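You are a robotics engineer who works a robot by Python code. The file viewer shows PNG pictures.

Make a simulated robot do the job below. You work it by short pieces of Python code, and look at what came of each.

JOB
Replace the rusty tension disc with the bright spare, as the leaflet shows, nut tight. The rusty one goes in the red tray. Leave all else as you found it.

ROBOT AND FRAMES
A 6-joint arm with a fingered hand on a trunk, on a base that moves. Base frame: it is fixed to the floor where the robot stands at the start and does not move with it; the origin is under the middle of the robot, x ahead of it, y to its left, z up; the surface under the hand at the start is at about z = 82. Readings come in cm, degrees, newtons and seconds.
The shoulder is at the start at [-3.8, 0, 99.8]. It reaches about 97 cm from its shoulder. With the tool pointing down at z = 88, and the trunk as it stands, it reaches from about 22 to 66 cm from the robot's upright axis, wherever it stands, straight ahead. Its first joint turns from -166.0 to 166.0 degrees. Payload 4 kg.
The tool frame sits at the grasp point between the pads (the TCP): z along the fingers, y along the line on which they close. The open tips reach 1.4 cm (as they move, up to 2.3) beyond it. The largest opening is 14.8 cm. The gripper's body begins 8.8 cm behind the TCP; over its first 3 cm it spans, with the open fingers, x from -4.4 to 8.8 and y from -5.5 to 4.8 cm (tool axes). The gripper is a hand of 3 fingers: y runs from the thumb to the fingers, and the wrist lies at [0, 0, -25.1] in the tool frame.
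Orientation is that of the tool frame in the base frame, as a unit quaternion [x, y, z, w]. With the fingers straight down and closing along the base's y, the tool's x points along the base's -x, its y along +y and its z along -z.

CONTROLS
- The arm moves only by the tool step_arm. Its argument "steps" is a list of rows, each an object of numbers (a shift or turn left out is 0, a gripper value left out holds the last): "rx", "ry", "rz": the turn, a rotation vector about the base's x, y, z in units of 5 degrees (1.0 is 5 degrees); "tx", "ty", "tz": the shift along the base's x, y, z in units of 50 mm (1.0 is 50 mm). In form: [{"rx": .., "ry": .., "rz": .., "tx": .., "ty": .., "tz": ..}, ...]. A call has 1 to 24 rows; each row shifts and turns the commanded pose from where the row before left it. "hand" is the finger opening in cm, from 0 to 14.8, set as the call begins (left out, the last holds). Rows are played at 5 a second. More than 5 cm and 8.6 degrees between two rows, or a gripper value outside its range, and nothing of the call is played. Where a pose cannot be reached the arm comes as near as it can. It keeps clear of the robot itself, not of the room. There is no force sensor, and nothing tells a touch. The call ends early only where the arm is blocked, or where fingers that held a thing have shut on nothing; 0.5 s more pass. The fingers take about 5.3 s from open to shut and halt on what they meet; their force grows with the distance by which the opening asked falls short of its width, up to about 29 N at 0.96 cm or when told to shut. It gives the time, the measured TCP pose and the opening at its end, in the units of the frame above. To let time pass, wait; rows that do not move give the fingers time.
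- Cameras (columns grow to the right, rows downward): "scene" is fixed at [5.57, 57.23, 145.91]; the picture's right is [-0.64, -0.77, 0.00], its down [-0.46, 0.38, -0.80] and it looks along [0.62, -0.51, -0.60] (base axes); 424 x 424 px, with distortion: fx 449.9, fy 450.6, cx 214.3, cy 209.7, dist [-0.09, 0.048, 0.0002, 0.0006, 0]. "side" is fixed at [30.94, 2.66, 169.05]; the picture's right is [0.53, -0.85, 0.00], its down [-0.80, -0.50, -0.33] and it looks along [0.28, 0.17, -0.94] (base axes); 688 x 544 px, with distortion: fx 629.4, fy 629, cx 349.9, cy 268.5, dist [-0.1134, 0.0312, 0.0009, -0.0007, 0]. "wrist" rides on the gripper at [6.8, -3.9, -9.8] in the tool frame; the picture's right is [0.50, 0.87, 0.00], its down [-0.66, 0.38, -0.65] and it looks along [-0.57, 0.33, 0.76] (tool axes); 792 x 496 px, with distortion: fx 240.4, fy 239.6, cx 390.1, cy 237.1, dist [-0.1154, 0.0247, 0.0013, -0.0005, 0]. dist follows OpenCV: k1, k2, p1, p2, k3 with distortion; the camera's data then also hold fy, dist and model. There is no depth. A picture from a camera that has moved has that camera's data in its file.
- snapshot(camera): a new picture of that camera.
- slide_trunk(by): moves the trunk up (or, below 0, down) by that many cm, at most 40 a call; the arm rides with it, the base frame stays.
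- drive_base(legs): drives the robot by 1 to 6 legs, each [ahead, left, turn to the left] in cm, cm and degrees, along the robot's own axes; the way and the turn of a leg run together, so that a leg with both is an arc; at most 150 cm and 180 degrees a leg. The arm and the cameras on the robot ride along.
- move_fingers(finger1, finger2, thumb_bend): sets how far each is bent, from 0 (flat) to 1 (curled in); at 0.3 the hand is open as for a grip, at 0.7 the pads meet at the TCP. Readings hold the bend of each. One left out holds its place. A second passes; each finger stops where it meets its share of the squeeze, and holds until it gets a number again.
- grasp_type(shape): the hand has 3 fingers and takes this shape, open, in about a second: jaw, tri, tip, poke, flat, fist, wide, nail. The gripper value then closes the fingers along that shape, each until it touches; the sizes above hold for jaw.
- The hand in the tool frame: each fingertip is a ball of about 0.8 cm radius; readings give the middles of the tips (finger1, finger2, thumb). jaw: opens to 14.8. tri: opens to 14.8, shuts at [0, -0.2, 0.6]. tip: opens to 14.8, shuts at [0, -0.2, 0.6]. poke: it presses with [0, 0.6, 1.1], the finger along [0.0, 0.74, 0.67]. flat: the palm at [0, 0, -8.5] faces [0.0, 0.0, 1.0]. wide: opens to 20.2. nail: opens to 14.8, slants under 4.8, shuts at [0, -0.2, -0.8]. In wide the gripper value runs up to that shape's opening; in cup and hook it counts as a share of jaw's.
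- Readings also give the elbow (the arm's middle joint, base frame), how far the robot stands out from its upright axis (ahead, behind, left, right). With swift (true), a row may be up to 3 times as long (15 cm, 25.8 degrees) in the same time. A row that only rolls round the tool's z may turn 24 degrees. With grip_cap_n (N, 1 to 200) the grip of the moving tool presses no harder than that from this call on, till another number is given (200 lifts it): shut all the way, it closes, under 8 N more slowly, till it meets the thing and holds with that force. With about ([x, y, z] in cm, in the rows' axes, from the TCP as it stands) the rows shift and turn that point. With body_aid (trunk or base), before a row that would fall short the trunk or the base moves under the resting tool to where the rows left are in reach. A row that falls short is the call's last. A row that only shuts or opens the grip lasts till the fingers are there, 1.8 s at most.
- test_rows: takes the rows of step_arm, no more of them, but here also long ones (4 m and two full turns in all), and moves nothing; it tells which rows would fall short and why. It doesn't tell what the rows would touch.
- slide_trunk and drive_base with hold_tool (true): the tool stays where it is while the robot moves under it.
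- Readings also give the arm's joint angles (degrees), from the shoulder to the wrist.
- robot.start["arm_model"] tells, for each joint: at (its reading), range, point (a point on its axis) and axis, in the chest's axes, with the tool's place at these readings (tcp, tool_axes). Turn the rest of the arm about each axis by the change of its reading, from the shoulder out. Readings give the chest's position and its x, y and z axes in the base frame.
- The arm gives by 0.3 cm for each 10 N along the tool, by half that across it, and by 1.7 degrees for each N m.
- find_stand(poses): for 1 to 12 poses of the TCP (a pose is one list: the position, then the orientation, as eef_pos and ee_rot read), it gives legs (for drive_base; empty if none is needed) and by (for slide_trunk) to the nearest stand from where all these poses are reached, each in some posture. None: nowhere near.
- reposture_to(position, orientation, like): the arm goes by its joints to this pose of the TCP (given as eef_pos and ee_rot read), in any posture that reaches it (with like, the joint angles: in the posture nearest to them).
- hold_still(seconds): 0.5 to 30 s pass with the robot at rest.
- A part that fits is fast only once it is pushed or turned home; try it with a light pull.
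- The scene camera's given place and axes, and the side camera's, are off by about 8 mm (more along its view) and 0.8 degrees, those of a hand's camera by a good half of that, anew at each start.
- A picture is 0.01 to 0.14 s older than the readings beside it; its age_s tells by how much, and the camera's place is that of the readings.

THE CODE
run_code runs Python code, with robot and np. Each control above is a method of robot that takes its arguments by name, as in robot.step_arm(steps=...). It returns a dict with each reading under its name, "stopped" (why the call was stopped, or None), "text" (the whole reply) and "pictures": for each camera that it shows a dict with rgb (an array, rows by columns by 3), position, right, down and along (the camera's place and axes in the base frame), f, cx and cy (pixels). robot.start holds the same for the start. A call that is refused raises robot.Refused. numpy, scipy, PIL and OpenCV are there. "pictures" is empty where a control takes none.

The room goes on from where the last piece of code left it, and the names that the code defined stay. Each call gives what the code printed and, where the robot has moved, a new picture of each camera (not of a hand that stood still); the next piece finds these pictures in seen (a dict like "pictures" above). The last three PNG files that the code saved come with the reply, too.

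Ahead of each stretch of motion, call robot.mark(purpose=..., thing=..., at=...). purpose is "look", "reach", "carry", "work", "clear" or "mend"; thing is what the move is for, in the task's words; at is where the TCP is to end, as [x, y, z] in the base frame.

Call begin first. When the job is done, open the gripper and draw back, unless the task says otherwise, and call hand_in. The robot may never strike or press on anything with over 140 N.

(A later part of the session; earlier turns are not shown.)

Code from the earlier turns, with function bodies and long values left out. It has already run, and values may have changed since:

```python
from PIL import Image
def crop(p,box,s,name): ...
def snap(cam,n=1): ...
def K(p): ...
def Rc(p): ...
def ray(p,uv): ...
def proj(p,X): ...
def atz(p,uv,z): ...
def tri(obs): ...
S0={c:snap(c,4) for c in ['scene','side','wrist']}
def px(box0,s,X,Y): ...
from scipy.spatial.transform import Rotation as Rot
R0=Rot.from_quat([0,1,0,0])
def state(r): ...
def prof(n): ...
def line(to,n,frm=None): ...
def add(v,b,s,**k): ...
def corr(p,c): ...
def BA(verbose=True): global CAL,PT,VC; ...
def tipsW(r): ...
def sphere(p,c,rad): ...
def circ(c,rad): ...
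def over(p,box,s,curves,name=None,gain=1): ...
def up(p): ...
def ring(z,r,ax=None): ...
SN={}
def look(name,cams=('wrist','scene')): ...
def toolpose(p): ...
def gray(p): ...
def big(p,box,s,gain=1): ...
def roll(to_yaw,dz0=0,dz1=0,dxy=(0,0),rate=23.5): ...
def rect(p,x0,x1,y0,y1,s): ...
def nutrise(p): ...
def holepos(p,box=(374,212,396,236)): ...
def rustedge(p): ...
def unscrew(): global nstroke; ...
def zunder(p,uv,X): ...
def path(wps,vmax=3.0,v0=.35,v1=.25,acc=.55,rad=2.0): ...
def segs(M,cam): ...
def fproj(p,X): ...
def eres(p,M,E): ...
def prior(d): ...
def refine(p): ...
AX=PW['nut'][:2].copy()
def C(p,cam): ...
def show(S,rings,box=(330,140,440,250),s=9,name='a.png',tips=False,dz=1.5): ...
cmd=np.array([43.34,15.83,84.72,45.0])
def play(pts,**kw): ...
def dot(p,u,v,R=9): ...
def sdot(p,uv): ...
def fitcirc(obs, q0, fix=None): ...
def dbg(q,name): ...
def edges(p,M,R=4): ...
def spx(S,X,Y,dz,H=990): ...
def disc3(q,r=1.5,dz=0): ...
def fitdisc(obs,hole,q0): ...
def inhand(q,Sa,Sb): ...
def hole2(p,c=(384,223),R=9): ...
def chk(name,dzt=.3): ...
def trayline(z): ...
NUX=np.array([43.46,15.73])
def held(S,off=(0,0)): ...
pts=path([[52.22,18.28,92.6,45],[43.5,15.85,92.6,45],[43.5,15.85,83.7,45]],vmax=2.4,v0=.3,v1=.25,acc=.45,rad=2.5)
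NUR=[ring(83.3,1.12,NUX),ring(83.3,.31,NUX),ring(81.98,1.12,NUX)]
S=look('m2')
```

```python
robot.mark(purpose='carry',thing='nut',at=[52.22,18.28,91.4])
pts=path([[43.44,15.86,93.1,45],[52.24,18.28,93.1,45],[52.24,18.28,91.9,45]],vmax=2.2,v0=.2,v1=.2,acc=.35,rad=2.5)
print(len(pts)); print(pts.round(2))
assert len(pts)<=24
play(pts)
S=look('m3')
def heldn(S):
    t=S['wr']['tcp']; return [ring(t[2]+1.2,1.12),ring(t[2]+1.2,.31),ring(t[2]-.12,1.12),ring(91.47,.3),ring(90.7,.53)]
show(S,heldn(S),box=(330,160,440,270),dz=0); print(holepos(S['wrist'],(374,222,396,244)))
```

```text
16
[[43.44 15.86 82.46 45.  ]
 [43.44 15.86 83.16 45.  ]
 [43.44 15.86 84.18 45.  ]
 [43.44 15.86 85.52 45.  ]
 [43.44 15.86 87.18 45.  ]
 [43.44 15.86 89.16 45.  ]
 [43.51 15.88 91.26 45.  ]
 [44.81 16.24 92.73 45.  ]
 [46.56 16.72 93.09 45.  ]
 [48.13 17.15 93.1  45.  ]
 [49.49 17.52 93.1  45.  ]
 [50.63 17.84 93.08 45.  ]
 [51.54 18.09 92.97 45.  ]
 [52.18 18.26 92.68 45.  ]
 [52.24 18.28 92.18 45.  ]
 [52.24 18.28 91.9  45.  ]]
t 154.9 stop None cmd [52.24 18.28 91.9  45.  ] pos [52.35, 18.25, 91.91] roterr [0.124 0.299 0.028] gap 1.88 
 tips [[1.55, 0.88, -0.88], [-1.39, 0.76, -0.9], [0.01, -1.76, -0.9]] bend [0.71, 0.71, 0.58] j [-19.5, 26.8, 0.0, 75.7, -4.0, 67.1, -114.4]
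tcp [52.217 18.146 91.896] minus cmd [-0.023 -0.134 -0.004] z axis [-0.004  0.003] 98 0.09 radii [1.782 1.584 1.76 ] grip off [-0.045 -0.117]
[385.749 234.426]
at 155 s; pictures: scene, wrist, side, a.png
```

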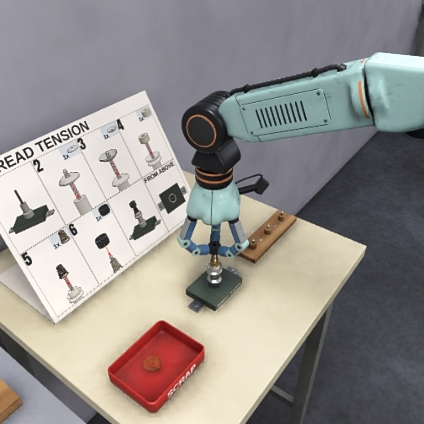

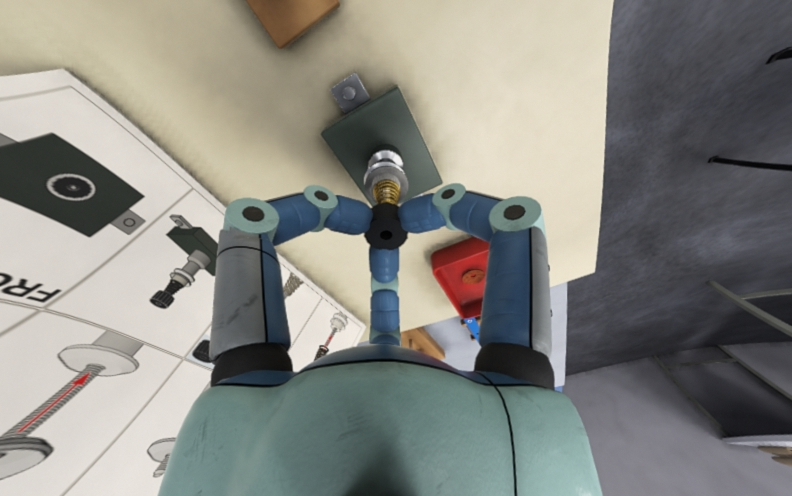

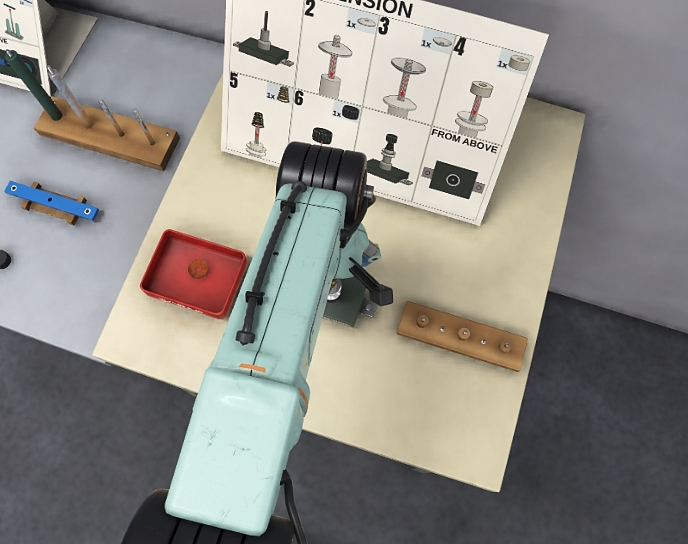

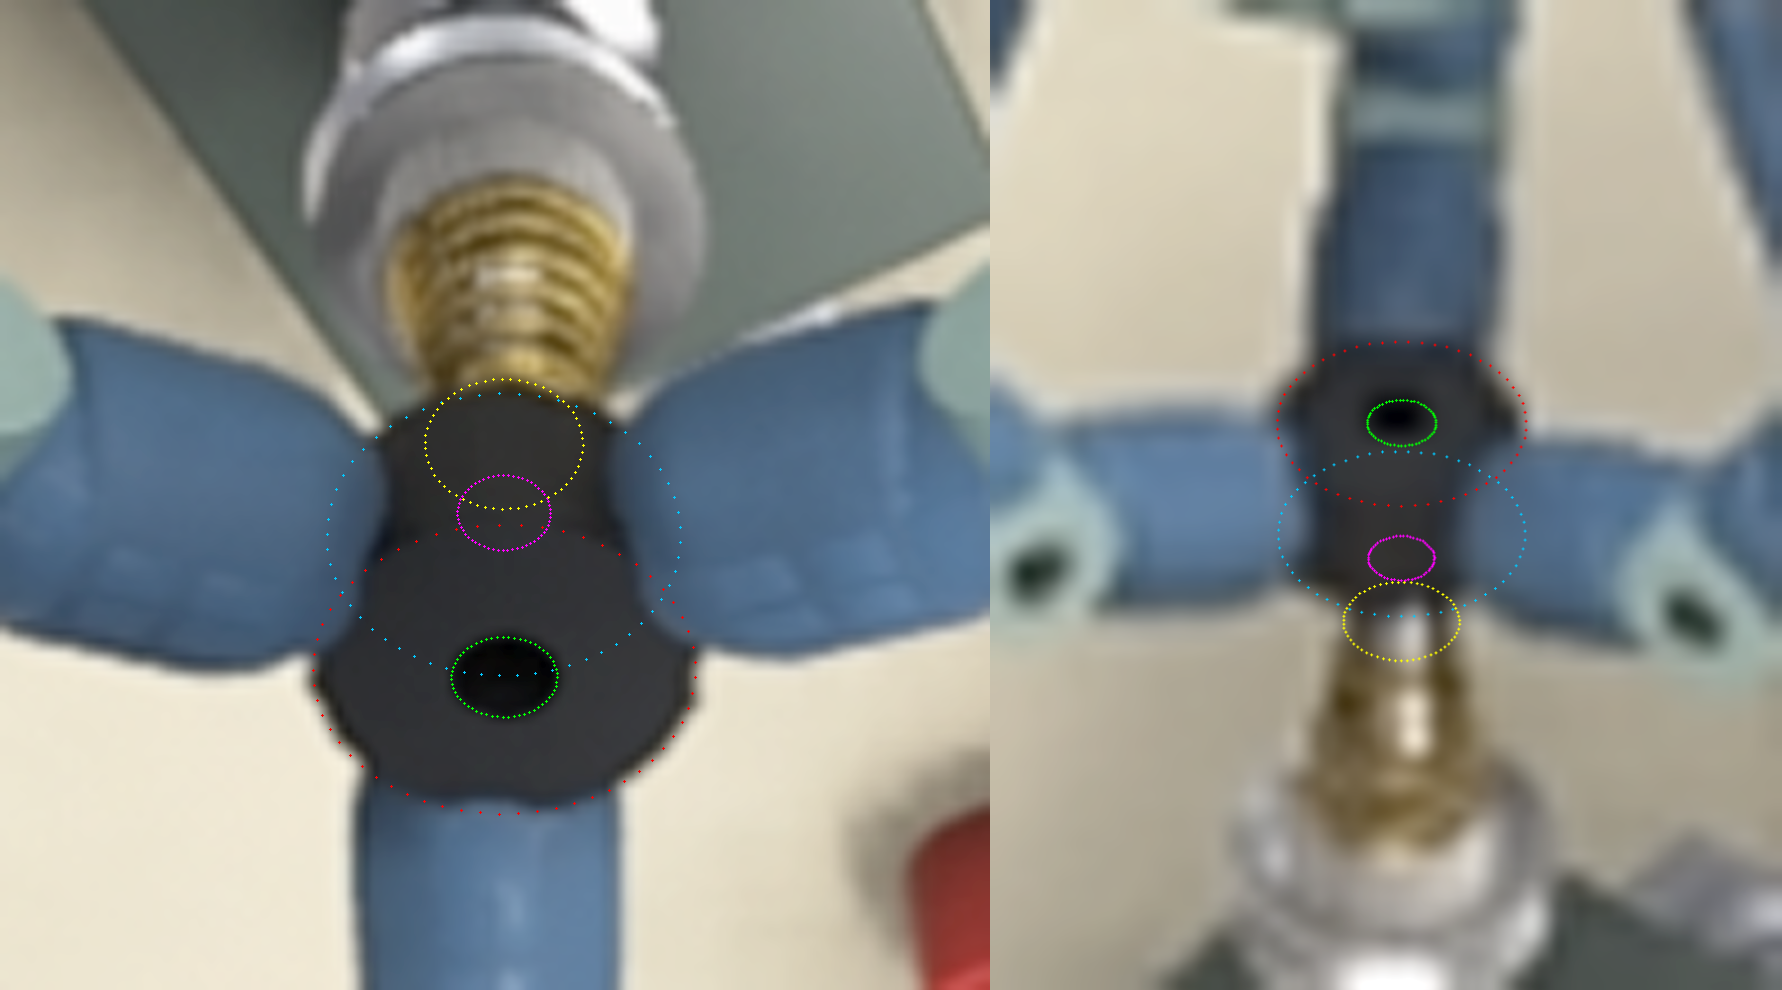

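```python
def shole(S,zg):
    sc=S['sc']; u,v=proj(sc,[AX[0],AX[1],zg])[0]; g=gray(sc)
    x0,y0=int(round(u))-3,int(round(v))-2; gg=g[y0:y0+5,x0:x0+7]; w=np.clip(24-gg,0,None)
    ys,xs=np.mgrid[y0:y0+5,x0:x0+7]; uv=np.array([(w*xs).sum(),(w*ys).sum()])/w.sum()
    v1=proj(sc,[AX[0],AX[1],zg+1])[0][1]
    print('scene hole',uv,'du',round(uv[0]-u,2),'z on axis',round(zg+(uv[1]-v)/(v1-v),3)); return uv
shole(SN['m3'],93.1); shole(SN['n0'],92.1) if 'sc' in SN['n0'] else None
shole(dict(sc=C(S0['scene'],'scene')),92.1)
play(line([52.22,18.27,91.2,45],4))
S=look('m4'); show(S,heldn(S),box=(330,160,440,270),dz=0); print(holepos(S['wrist'],(374,222,396,244))); shole(S,92.5)
```

```text
scene hole [214.022 244.5  ] du -0.28 z on axis 93.18
scene hole [214.197 249.076] du -0.09 z on axis 92.099
scene hole [214.256 249.   ] du -0.03 z on axis 92.117
t 156.2 stop None cmd [52.22 18.27 91.2  45.  ] pos [52.24, 18.37, 91.23] roterr [0.168 0.194 0.028] gap 1.88 
 tips [[1.55, 0.88, -0.88], [-1.38, 0.69, -0.82], [0.01, -1.76, -0.9]] bend [0.71, 0.71, 0.58] j [-19.5, 26.9, 0.0, 76.6, -4.0, 65.9, -114.3]
tcp [52.158 18.081 91.224] minus cmd [-0.062 -0.189  0.024] z axis [-0.003  0.004] 96 0.11 radii [1.782 1.543 1.76 ] grip off [-0.052 -0.144]
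[384.694 234.621]
scene hole [214.157 247.404] du -0.14 z on axis 92.496
at 156 s; pictures: scene, wrist, side, a.png
```

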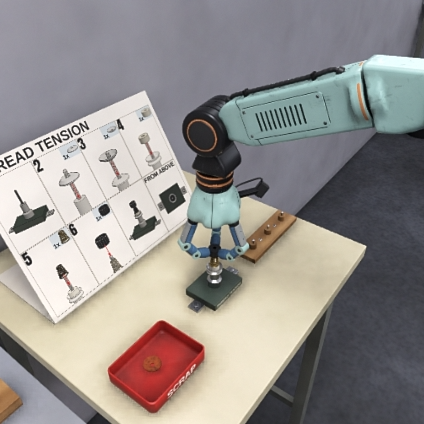

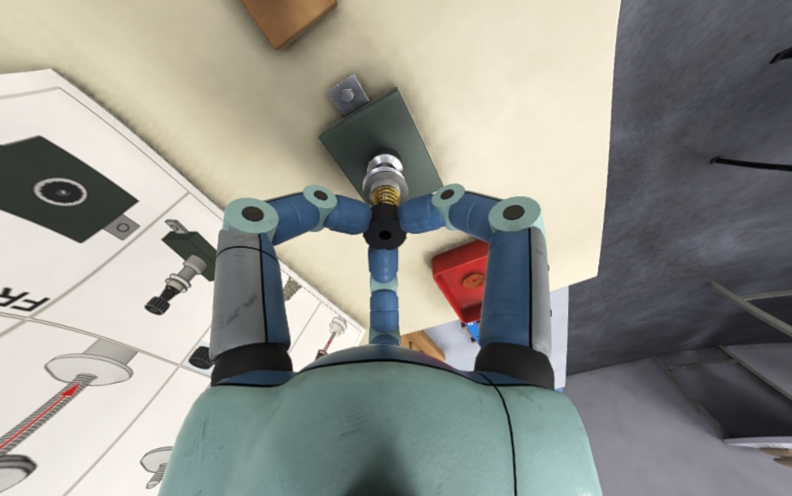

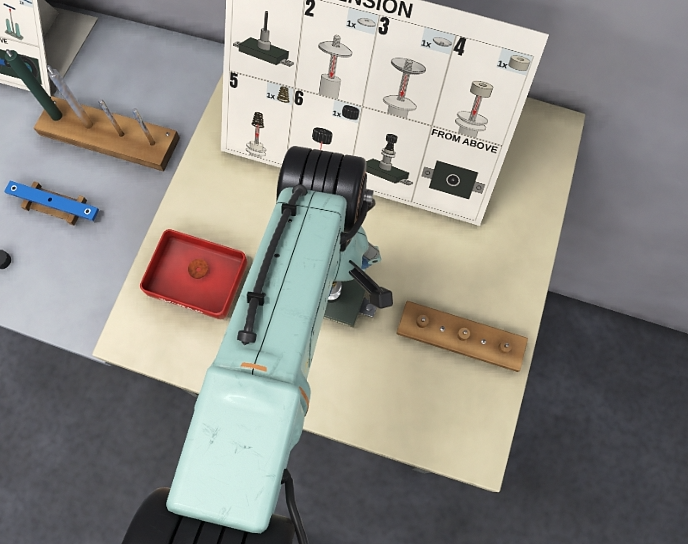

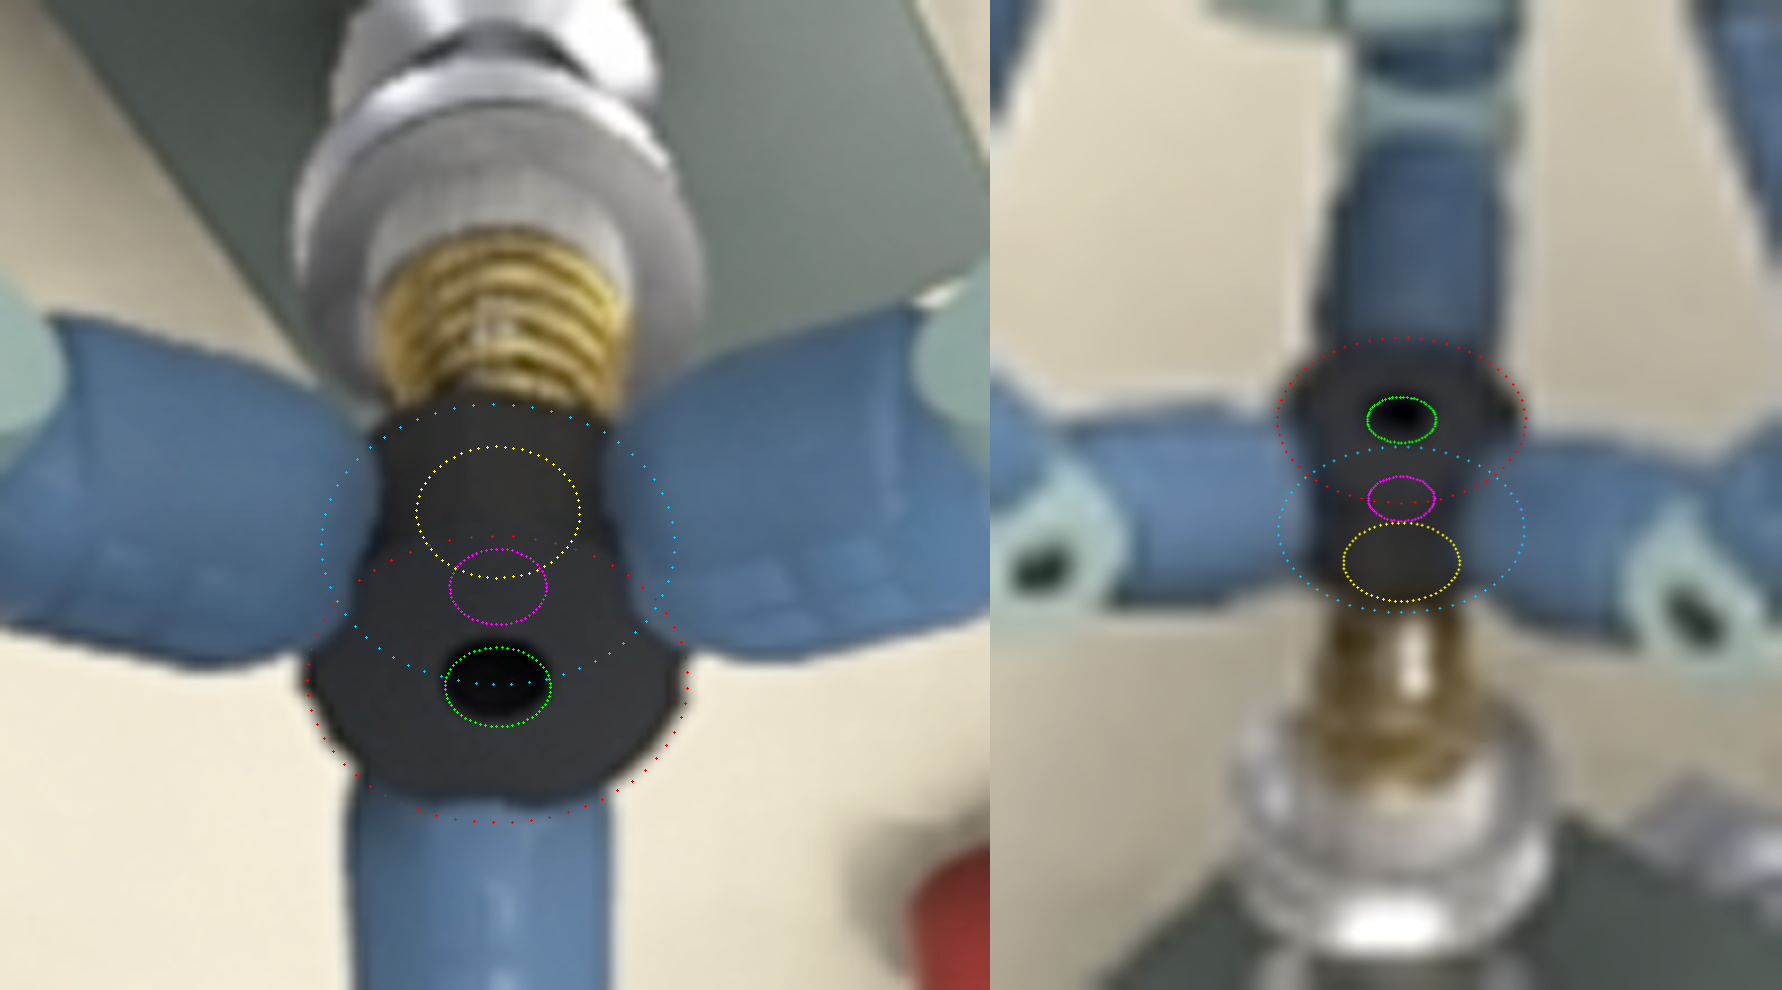

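```python
robot.mark(purpose='work',thing='nut',at=[52.24,18.29,90.7])
pts=roll(-234,dz0=-.12,dz1=-.03,dxy=(.02,.02),rate=19)
print(len(pts))
play(pts,hand=0,grip_cap_n=10)
S=look('m5'); show(S,heldn(S),box=(330,160,440,270),dz=0); print(holepos(S['wrist'],(374,222,396,244))); shole(S,92.4); nutrise(S['scene'])
```

```text
16
t 159.7 stop None cmd [  52.24   18.29   91.05 -234.  ] pos [52.12, 18.22, 91.31] roterr [ 0.206  0.152 -0.103] gap 1.88 
 tips [[1.55, 0.88, -0.88], [-1.35, 0.75, -0.88], [0.01, -1.76, -0.9]] bend [0.71, 0.72, 0.58] j [-19.5, 26.7, 0.0, 77.1, -4.0, 65.5, 165.0]
tcp [52.206 18.264 91.158] minus cmd [-0.034 -0.026  0.108] z axis [-0.     0.003] 123 0.19 radii [1.782 1.544 1.76 ] grip off [ 0.133 -0.073]
[385.781 234.868]
scene hole [214.1   247.556] du -0.19 z on axis 92.46
scene cols [170. 168. 170. 158.  77.  31.  36.  17.  12.  28.  35.  34.] [171. 171. 173. 156.  74.  31.  36.   4.   2.  23.  35.  36.]
at 160 s; pictures: scene, wrist, side, a.png
```

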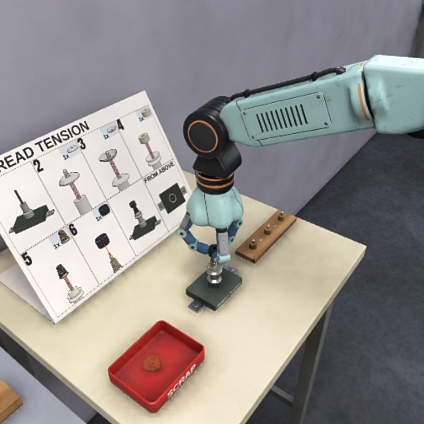

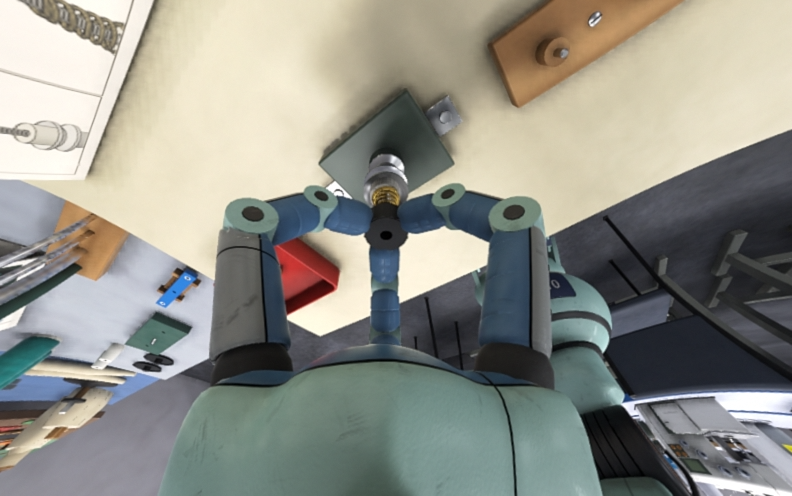

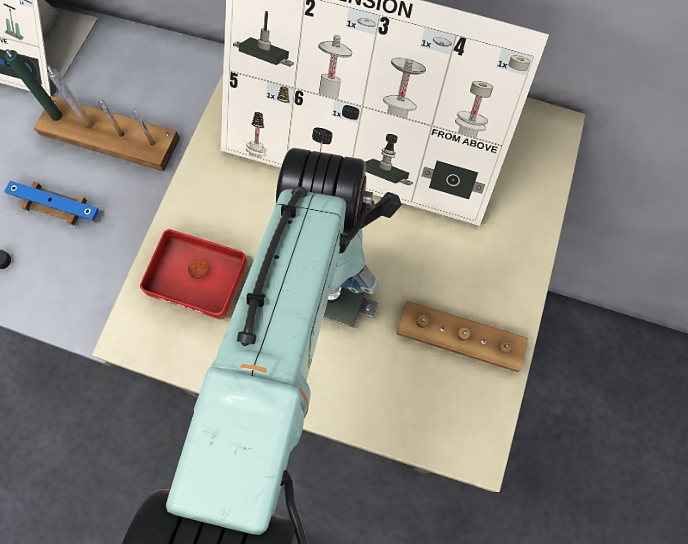

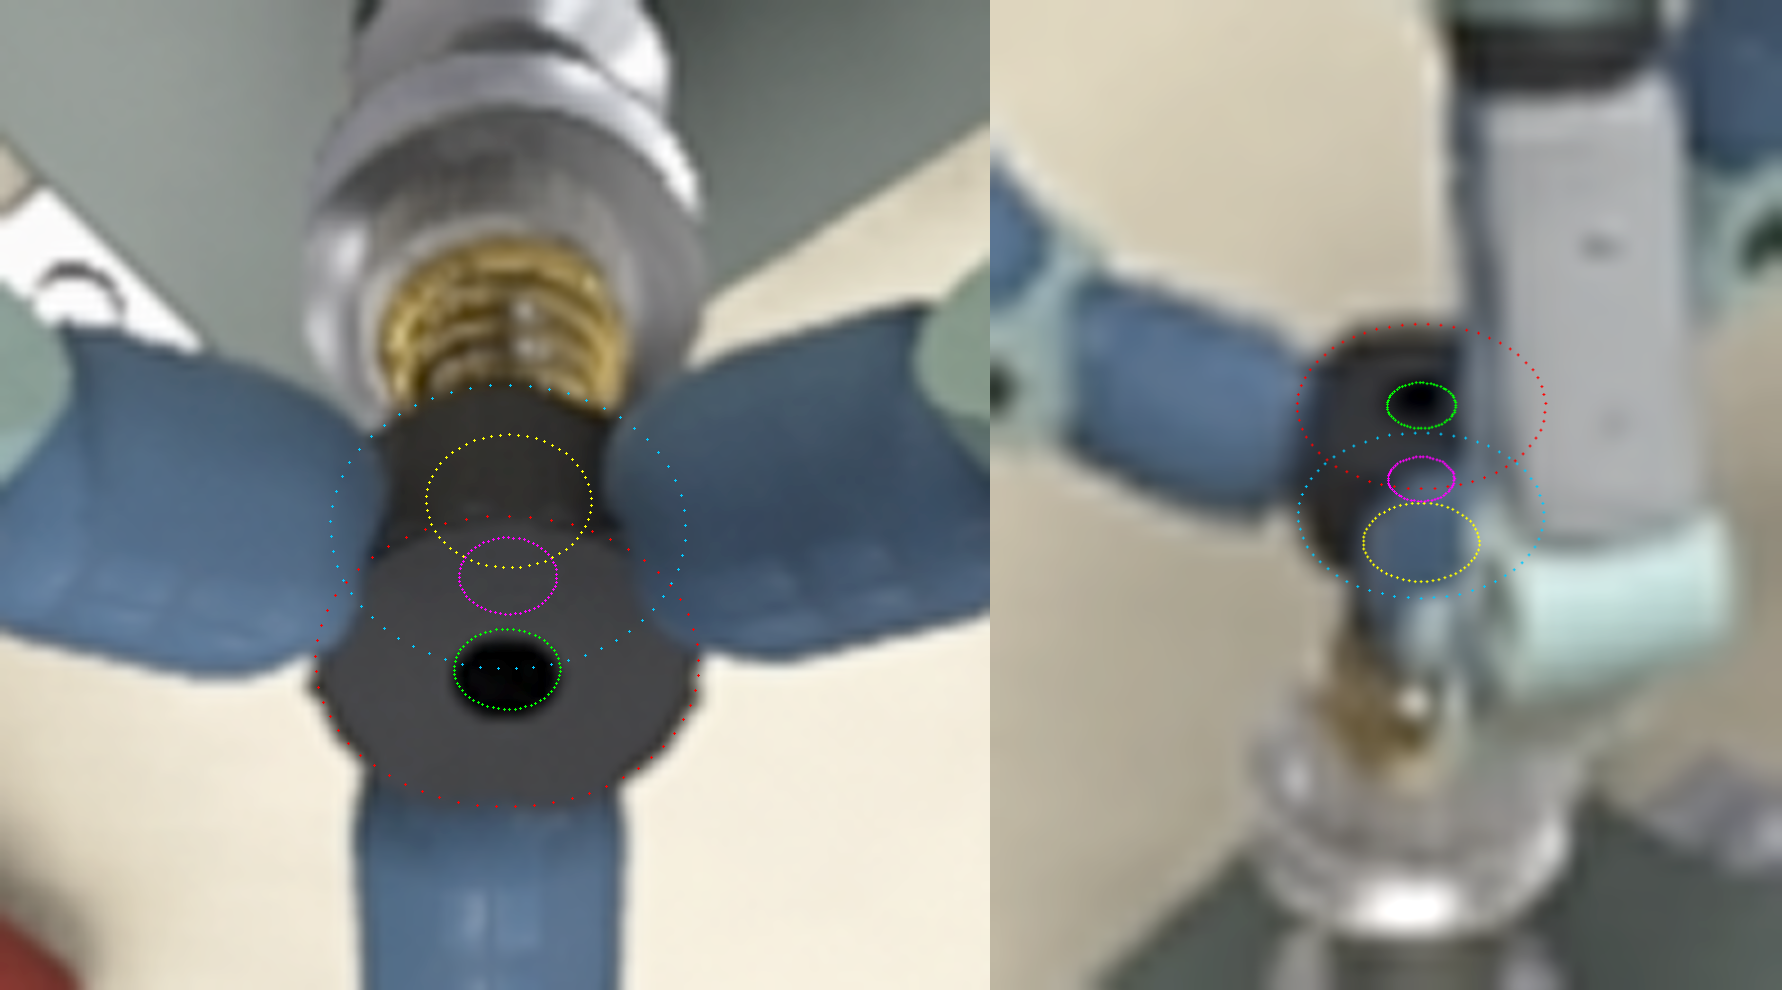

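```python
for k in ['n0','n1','n4','n4b','u2a','u2b','u3a','u3b','u4a','u4b','m4','m5']:
    S=SN[k]; print(k,S['cmd'],S['r']['finger_gap'])
    if S['cmd'][3]<50 and 'scene' in S:
        if 'sc' not in S: S['sc']=C(S['scene'],'scene')
        shole(S,92.3); nutrise(S['scene'])
```

```text
n0 [  52.19   18.24   91.85 -234.  ] 3.26
scene hole [214.197 249.076] du -0.1 z on axis 92.1
scene cols [164. 162. 161. 161. 167.  88.  33.  34.  26.  13.  26.  36.] [165. 162. 159. 159. 165.  72.  31.  34.  20.   2.  19.  35.]
n1 [  52.27   18.32   91.85 -234.  ] 1.7
scene hole [213.882 248.98 ] du -0.41 z on axis 92.123
scene cols [165. 162. 161. 162. 168.  87.  30.  31.  25.  14.  25.  35.] [165. 161. 161. 160. 167.  73.  27.  31.  17.   0.  18.  32.]
n4 [  52.27   18.32   91.98 -234.  ] 3.12
scene hole [214.112 248.528] du -0.18 z on axis 92.23
scene cols [166. 161. 160. 161. 152.  66.  31.  33.  15.  14.  32.  37.] [163. 161. 159. 160. 144.  61.  31.  34.   4.   3.  28.  39.]
n4b [  52.27   18.32   91.98 -234.  ] 1.79
scene hole [213.614 248.579] du -0.68 z on axis 92.218
scene cols [165. 163. 161. 162. 153.  63.  28.  31.  14.  12.  28.  34.] [167. 165. 164. 163. 147.  59.  25.  26.   8.   7.  22.  31.]
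u2a [  52.27   18.32   92.06 -234.  ] 3.02
scene hole [214.262 248.312] du -0.03 z on axis 92.28
scene cols [165. 163. 163. 165. 120.  45.  33.  31.  12.  22.  37.  37.] [164. 162. 161. 164. 116.  45.  34.  29.   3.  14.  35.  38.]
u2b [52.27 18.32 92.51 96.  ] 1.75
u3a [  52.27    18.32    92.155 -234.   ] 3.04
scene hole [213.754 247.902] du -0.54 z on axis 92.377
scene cols [167. 163. 165. 162.  89.  33.  36.  24.   9.  26.  37.  36.] [169. 166. 168. 163.  90.  33.  34.  10.   0.  16.  34.  34.]
u3b [52.27  18.32  92.605 96.   ] 1.57
u4a [  52.27   18.32   92.25 -234.  ] 2.95
scene hole [214.139 247.43 ] du -0.15 z on axis 92.488
scene cols [166. 164. 167. 146.  64.  31.  35.  15.  18.  34.  37.  36.] [166. 165. 168. 138.  54.  31.  31.   3.   7.  29.  36.  36.]
u4b [52.27 18.32 92.7  96.  ] 1.78
m4 [52.22 18.27 91.2  45.  ] 1.88
scene hole [214.157 247.404] du -0.14 z on axis 92.495
scene cols [51. 53. 54. 46. 32. 31. 29. 12. 17. 34. 34. 33.] [59. 59. 62. 53. 37. 31. 25.  2.  9. 31. 34. 32.]
m5 [  52.24   18.29   91.05 -234.  ] 1.88
scene hole [214.1   247.556] du -0.19 z on axis 92.459
scene cols [170. 168. 170. 158.  77.  31.  36.  17.  12.  28.  35.  34.] [171. 171. 173. 156.  74.  31.  36.   4.   2.  23.  35.  36.]
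at 160 s; pictures: none, as the robot has not moved
```

```python
def stroke(tag,z,cap=15,to=-234):
    play([cmd.copy()]+roll(96,dz0=0,dz1=z-cmd[2]),hand=3.1)
    a=look(tag+'a',cams=('wrist',)); print('hole open',holepos(a['wrist'],(374,224,396,248)),a['wr']['tcp'])
    play([cmd.copy()]+roll(to,dz0=-.045,dz1=-.05),hand=0,grip_cap_n=cap)
    S=look(tag+'b'); print(holepos(S['wrist'],(374,224,396,248)),S['wr']['tcp']); shole(S,92.3); nutrise(S['scene'])
    Image.fromarray(np.hstack([big(a['wrist'],(335,185,435,285),8,1.6),big(S['wrist'],(335,185,435,285),8,1.6)])).save('a.png')
stroke('t2',90.9)
```

```text
t 164.1 stop None cmd [52.24 18.29 90.9  96.  ] pos [52.2, 18.23, 90.87] roterr [-0.341  0.307  0.162] gap 3.15 
 tips [[2.11, 1.21, -0.82], [-2.04, 1.14, -0.71], [0.0, -2.31, -0.93]] bend [0.66, 0.67, 0.54] j [-19.6, 27.2, 0.0, 76.8, -4.4, 65.8, -165.1]
hole open [385.107 237.136] [52.088 18.256 90.836]
t 168.8 stop None cmd [  52.24    18.29    90.805 -234.   ] pos [52.09, 18.23, 90.9] roterr [-0.256  0.002 -0.258] gap 1.83 
 tips [[1.39, 0.87, -0.92], [-1.24, 0.74, -0.86], [0.03, -1.79, -0.93]] bend [0.71, 0.72, 0.58] j [-19.6, 26.9, 0.0, 77.5, -4.4, 65.0, 165.3]
[383.966 238.531] [52.185 18.161 90.778]
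scene hole [214.157 248.12 ] du -0.14 z on axis 92.326
scene cols [170. 167. 168. 172. 100.  31.  32.  26.   9.  23.  34.  35.] [173. 169. 169. 173.  99.  32.  31.  18.   1.  15.  35.  36.]
at 169 s; pictures: scene, wrist, side, a.png
```

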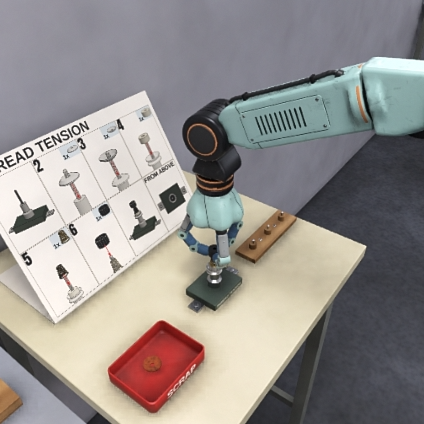

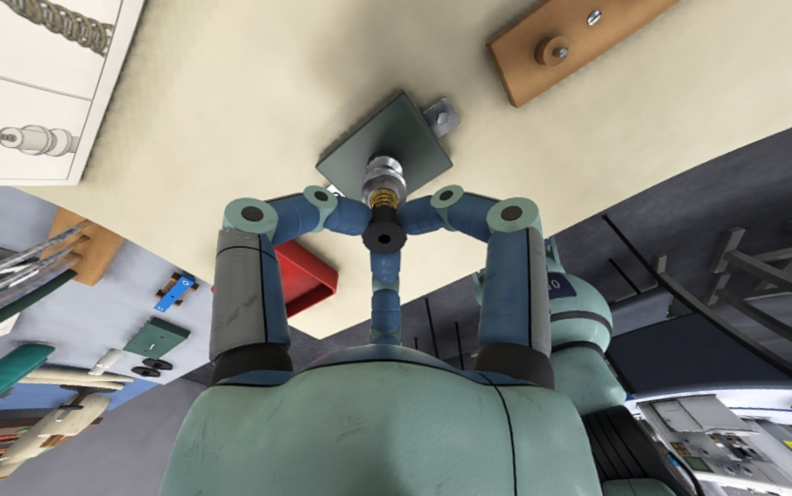

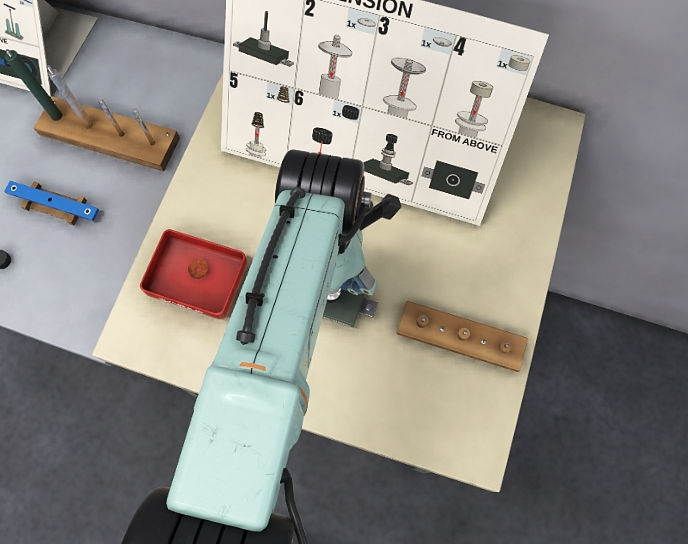

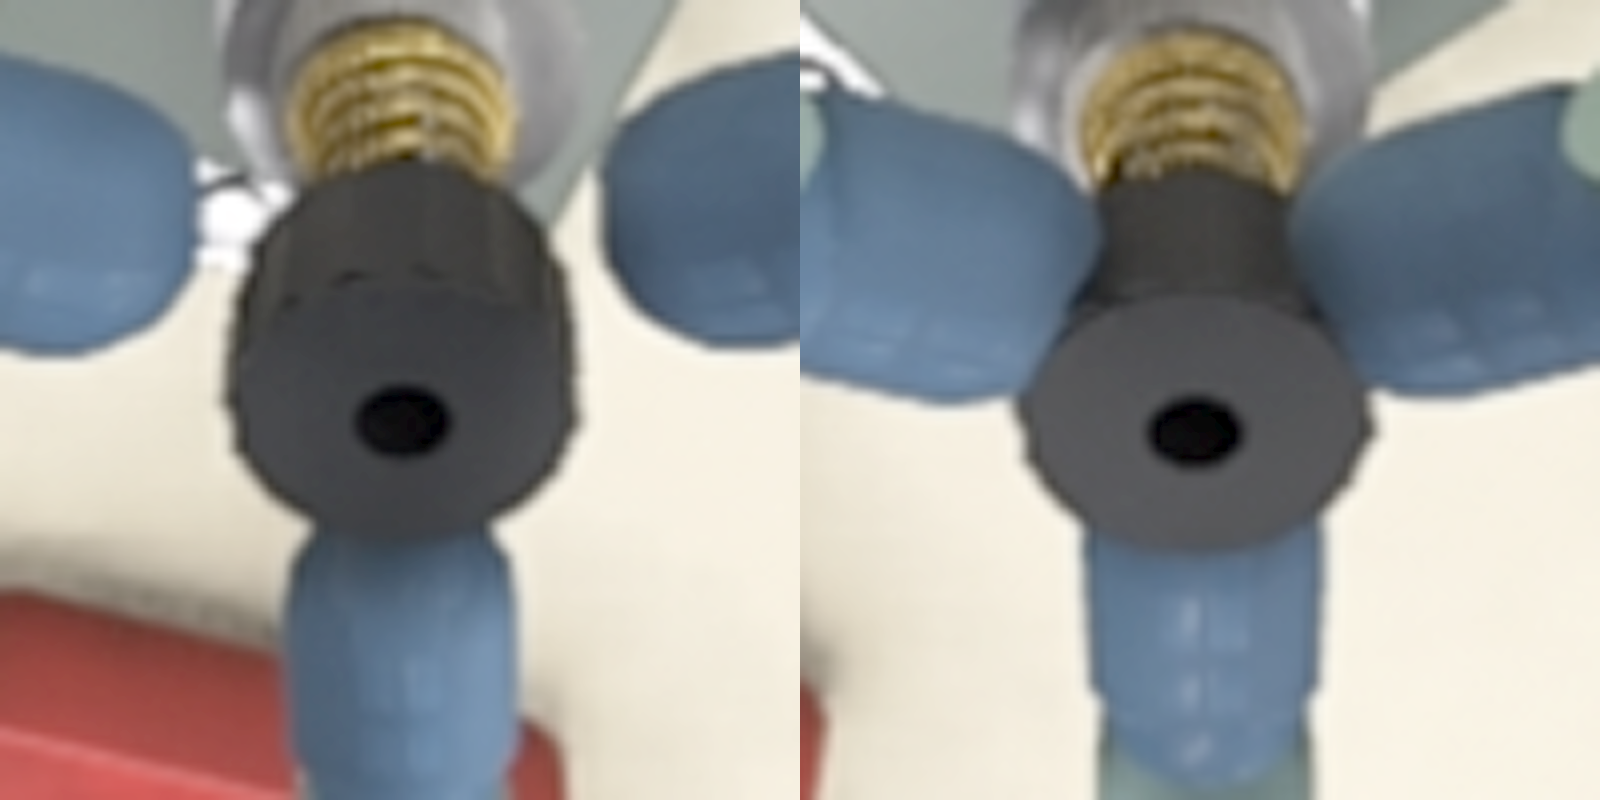

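```python
stroke('t3',90.82)
```

```text
t 173.2 stop None cmd [52.24 18.29 90.82 96.  ] pos [52.18, 18.34, 90.95] roterr [-0.187  0.477  0.162] gap 3.05 
 tips [[2.09, 1.18, -0.77], [-2.11, 1.14, -0.89], [-0.03, -2.33, -0.71]] bend [0.67, 0.66, 0.55] j [-19.6, 27.3, 0.0, 76.6, -4.3, 65.9, -165.1]
hole open [385.558 237.186] [52.09  18.286 90.746]
t 177.9 stop None cmd [  52.24    18.29    90.725 -234.   ] pos [52.18, 18.26, 90.64] roterr [-0.152  0.206 -0.514] gap 1.71 
 tips [[1.34, 0.93, -0.9], [-1.26, 0.84, -0.87], [-0.03, -1.62, -0.93]] bend [0.71, 0.72, 0.59] j [-19.5, 27.3, 0.0, 77.0, -4.2, 65.4, 165.5]
[385.25  239.418] [52.295 18.198 90.721]
scene hole [214.108 248.419] du -0.19 z on axis 92.255
scene cols [168. 166. 166. 168. 143.  58.  29.  32.  11.  15.  32.  36.] [173. 170. 168. 169. 132.  52.  30.  29.   2.   7.  28.  36.]
at 178 s; pictures: scene, wrist, side, a.png
```

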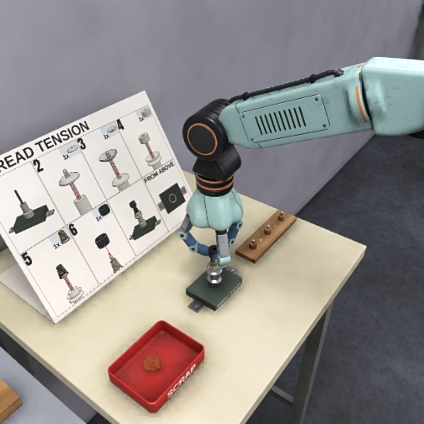

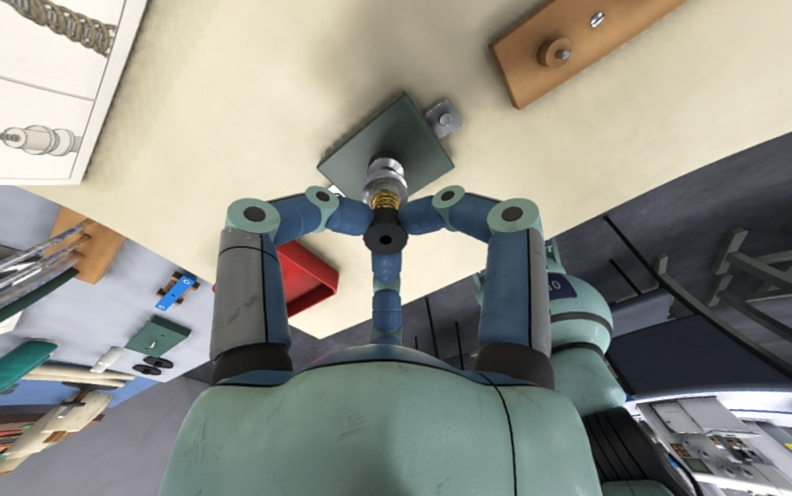

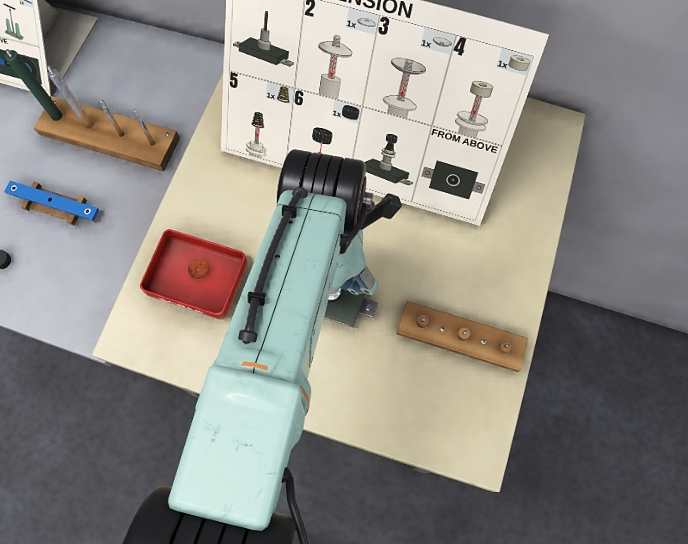

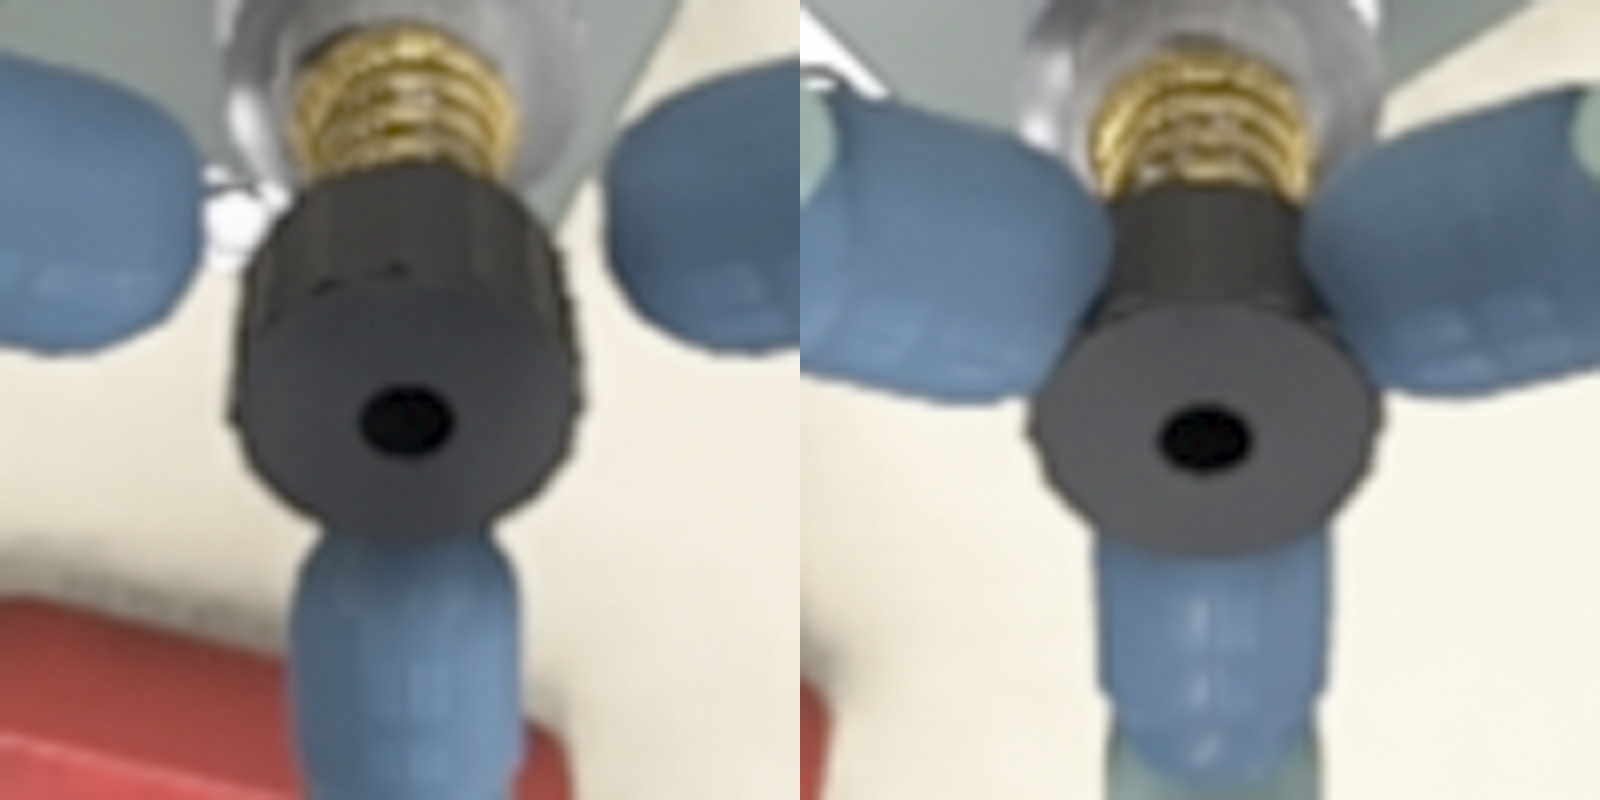

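```python
stroke('t4',90.74)
```

```text
t 182.4 stop None cmd [52.24 18.29 90.74 96.  ] pos [52.21, 18.35, 90.91] roterr [0.162 0.008 0.162] gap 3.11 
 tips [[2.1, 1.22, -0.75], [-2.06, 1.16, -0.77], [-0.08, -2.28, -0.84]] bend [0.66, 0.66, 0.55] j [-19.5, 27.0, 0.0, 77.2, -4.1, 65.2, -165.3]
hole open [385.327 237.252] [52.104 18.275 90.663]
t 187.0 stop None cmd [  52.24    18.29    90.645 -234.   ] pos [52.15, 18.34, 90.79] roterr [ 0.     0.    -0.001] gap 1.8 
 tips [[1.45, 0.82, -0.86], [-1.35, 0.8, -0.85], [0.0, -1.64, -0.84]] bend [0.71, 0.71, 0.58] j [-19.5, 27.2, 0.0, 77.2, -4.1, 65.2, 164.9]
[386.039 237.92 ] [52.267 18.257 90.691]
scene hole [214.184 248.737] du -0.11 z on axis 92.18
scene cols [170. 166. 164. 165. 167.  71.  28.  32.  22.  12.  27.  36.] [173. 169. 166. 166. 162.  68.  29.  32.  14.   2.  22.  36.]
at 187 s; pictures: scene, wrist, side, a.png
```

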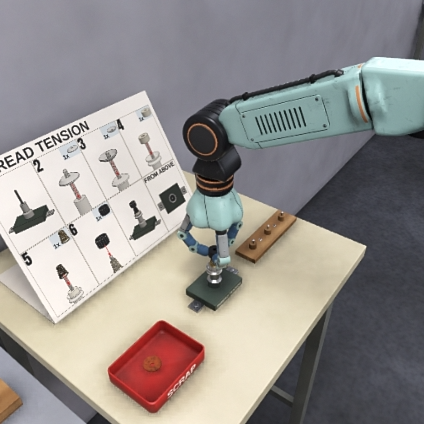

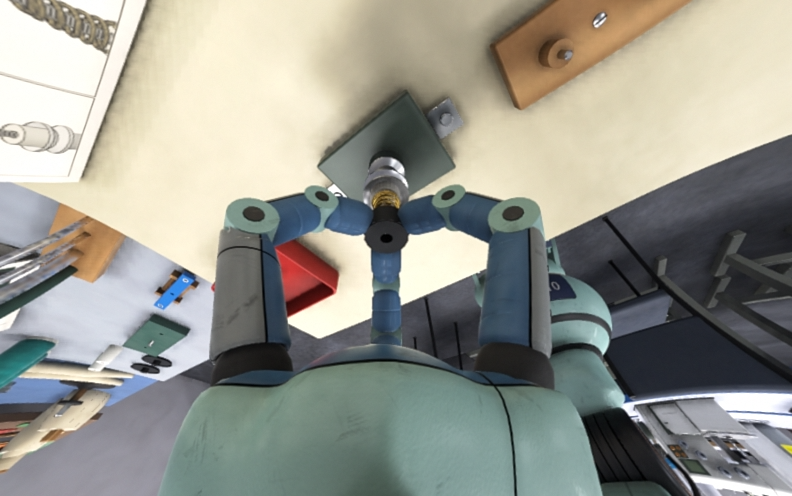

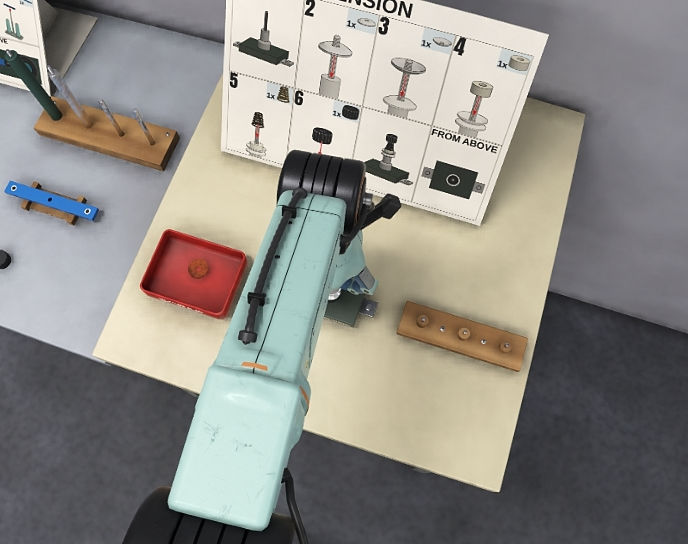

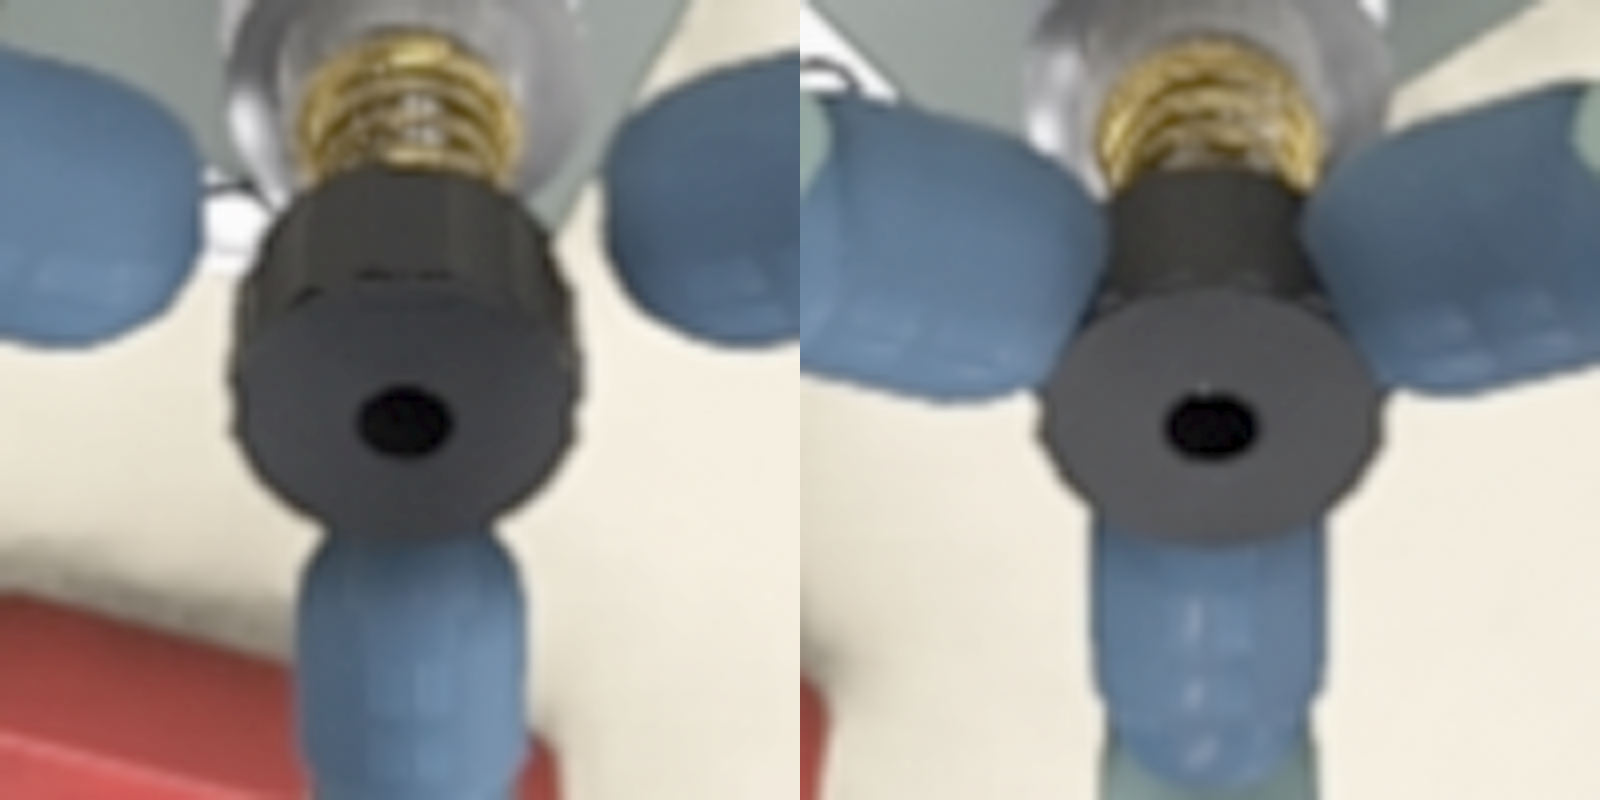

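```python
def yawerr(S):
    e=(S['wr']['Rt']*(Rot.from_euler('z',S['cmd'][3],degrees=True)*R0).inv()).as_rotvec(degrees=True); return e
play([cmd.copy()]+roll(96,dz0=0,dz1=90.68-cmd[2]),hand=3.1)
a=look('t5a',cams=('wrist',)); print('hole open',holepos(a['wrist'],(374,224,396,248)),a['wr']['tcp'],yawerr(a))
play([cmd.copy()]+roll(-60,dz0=-.03,dz1=-.03),hand=0,grip_cap_n=200)
S=look('t5b'); print(holepos(S['wrist'],(374,224,396,248)),S['wr']['tcp'],yawerr(S)); shole(S,92.2); nutrise(S['scene'])
for k in ['t2b','t3b','t4b']: print(k,yawerr(SN[k]))
Image.fromarray(np.hstack([big(a['wrist'],(335,185,435,285),8,1.6),big(S['wrist'],(335,185,435,285),8,1.6)])).save('a.png')
```

```text
t 191.4 stop None cmd [52.24 18.29 90.68 96.  ] pos [52.21, 18.54, 90.66] roterr [-0.102  0.4    0.162] gap 3.02 
 tips [[2.11, 1.21, -0.74], [-2.01, 1.2, -0.93], [0.01, -2.39, -0.76]] bend [0.66, 0.67, 0.55] j [-19.6, 27.4, 0.0, 76.6, -4.2, 65.7, -165.1]
hole open [386.848 236.966] [52.161 18.261 90.572] [-0.179  0.466 -0.248]
t 194.4 stop None cmd [ 52.24  18.29  90.62 -60.  ] pos [52.48, 18.19, 90.6] roterr [-0.057 -0.099 -0.001] gap 1.61 
 tips [[1.3, 0.79, -0.9], [-1.22, 0.75, -0.93], [-0.08, -1.56, -0.89]] bend [0.72, 0.72, 0.59] j [-19.4, 27.3, 0.0, 77.1, -4.3, 64.9, -9.1]
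[383.51  238.274] [52.033 18.179 90.678] [ 0.218 -0.685  0.844]
scene hole [214.169 249.034] du -0.12 z on axis 92.109
scene cols [68. 67. 72. 75. 82. 52. 32. 34. 27. 14. 27. 36.] [65. 65. 71. 75. 81. 47. 32. 34. 20.  3. 20. 36.]
t2b [-0.405  0.092 -0.254]
t3b [-0.061  0.111 -0.133]
t4b [0.106 0.091 0.189]
at 194 s; pictures: scene, wrist, side, a.png
```

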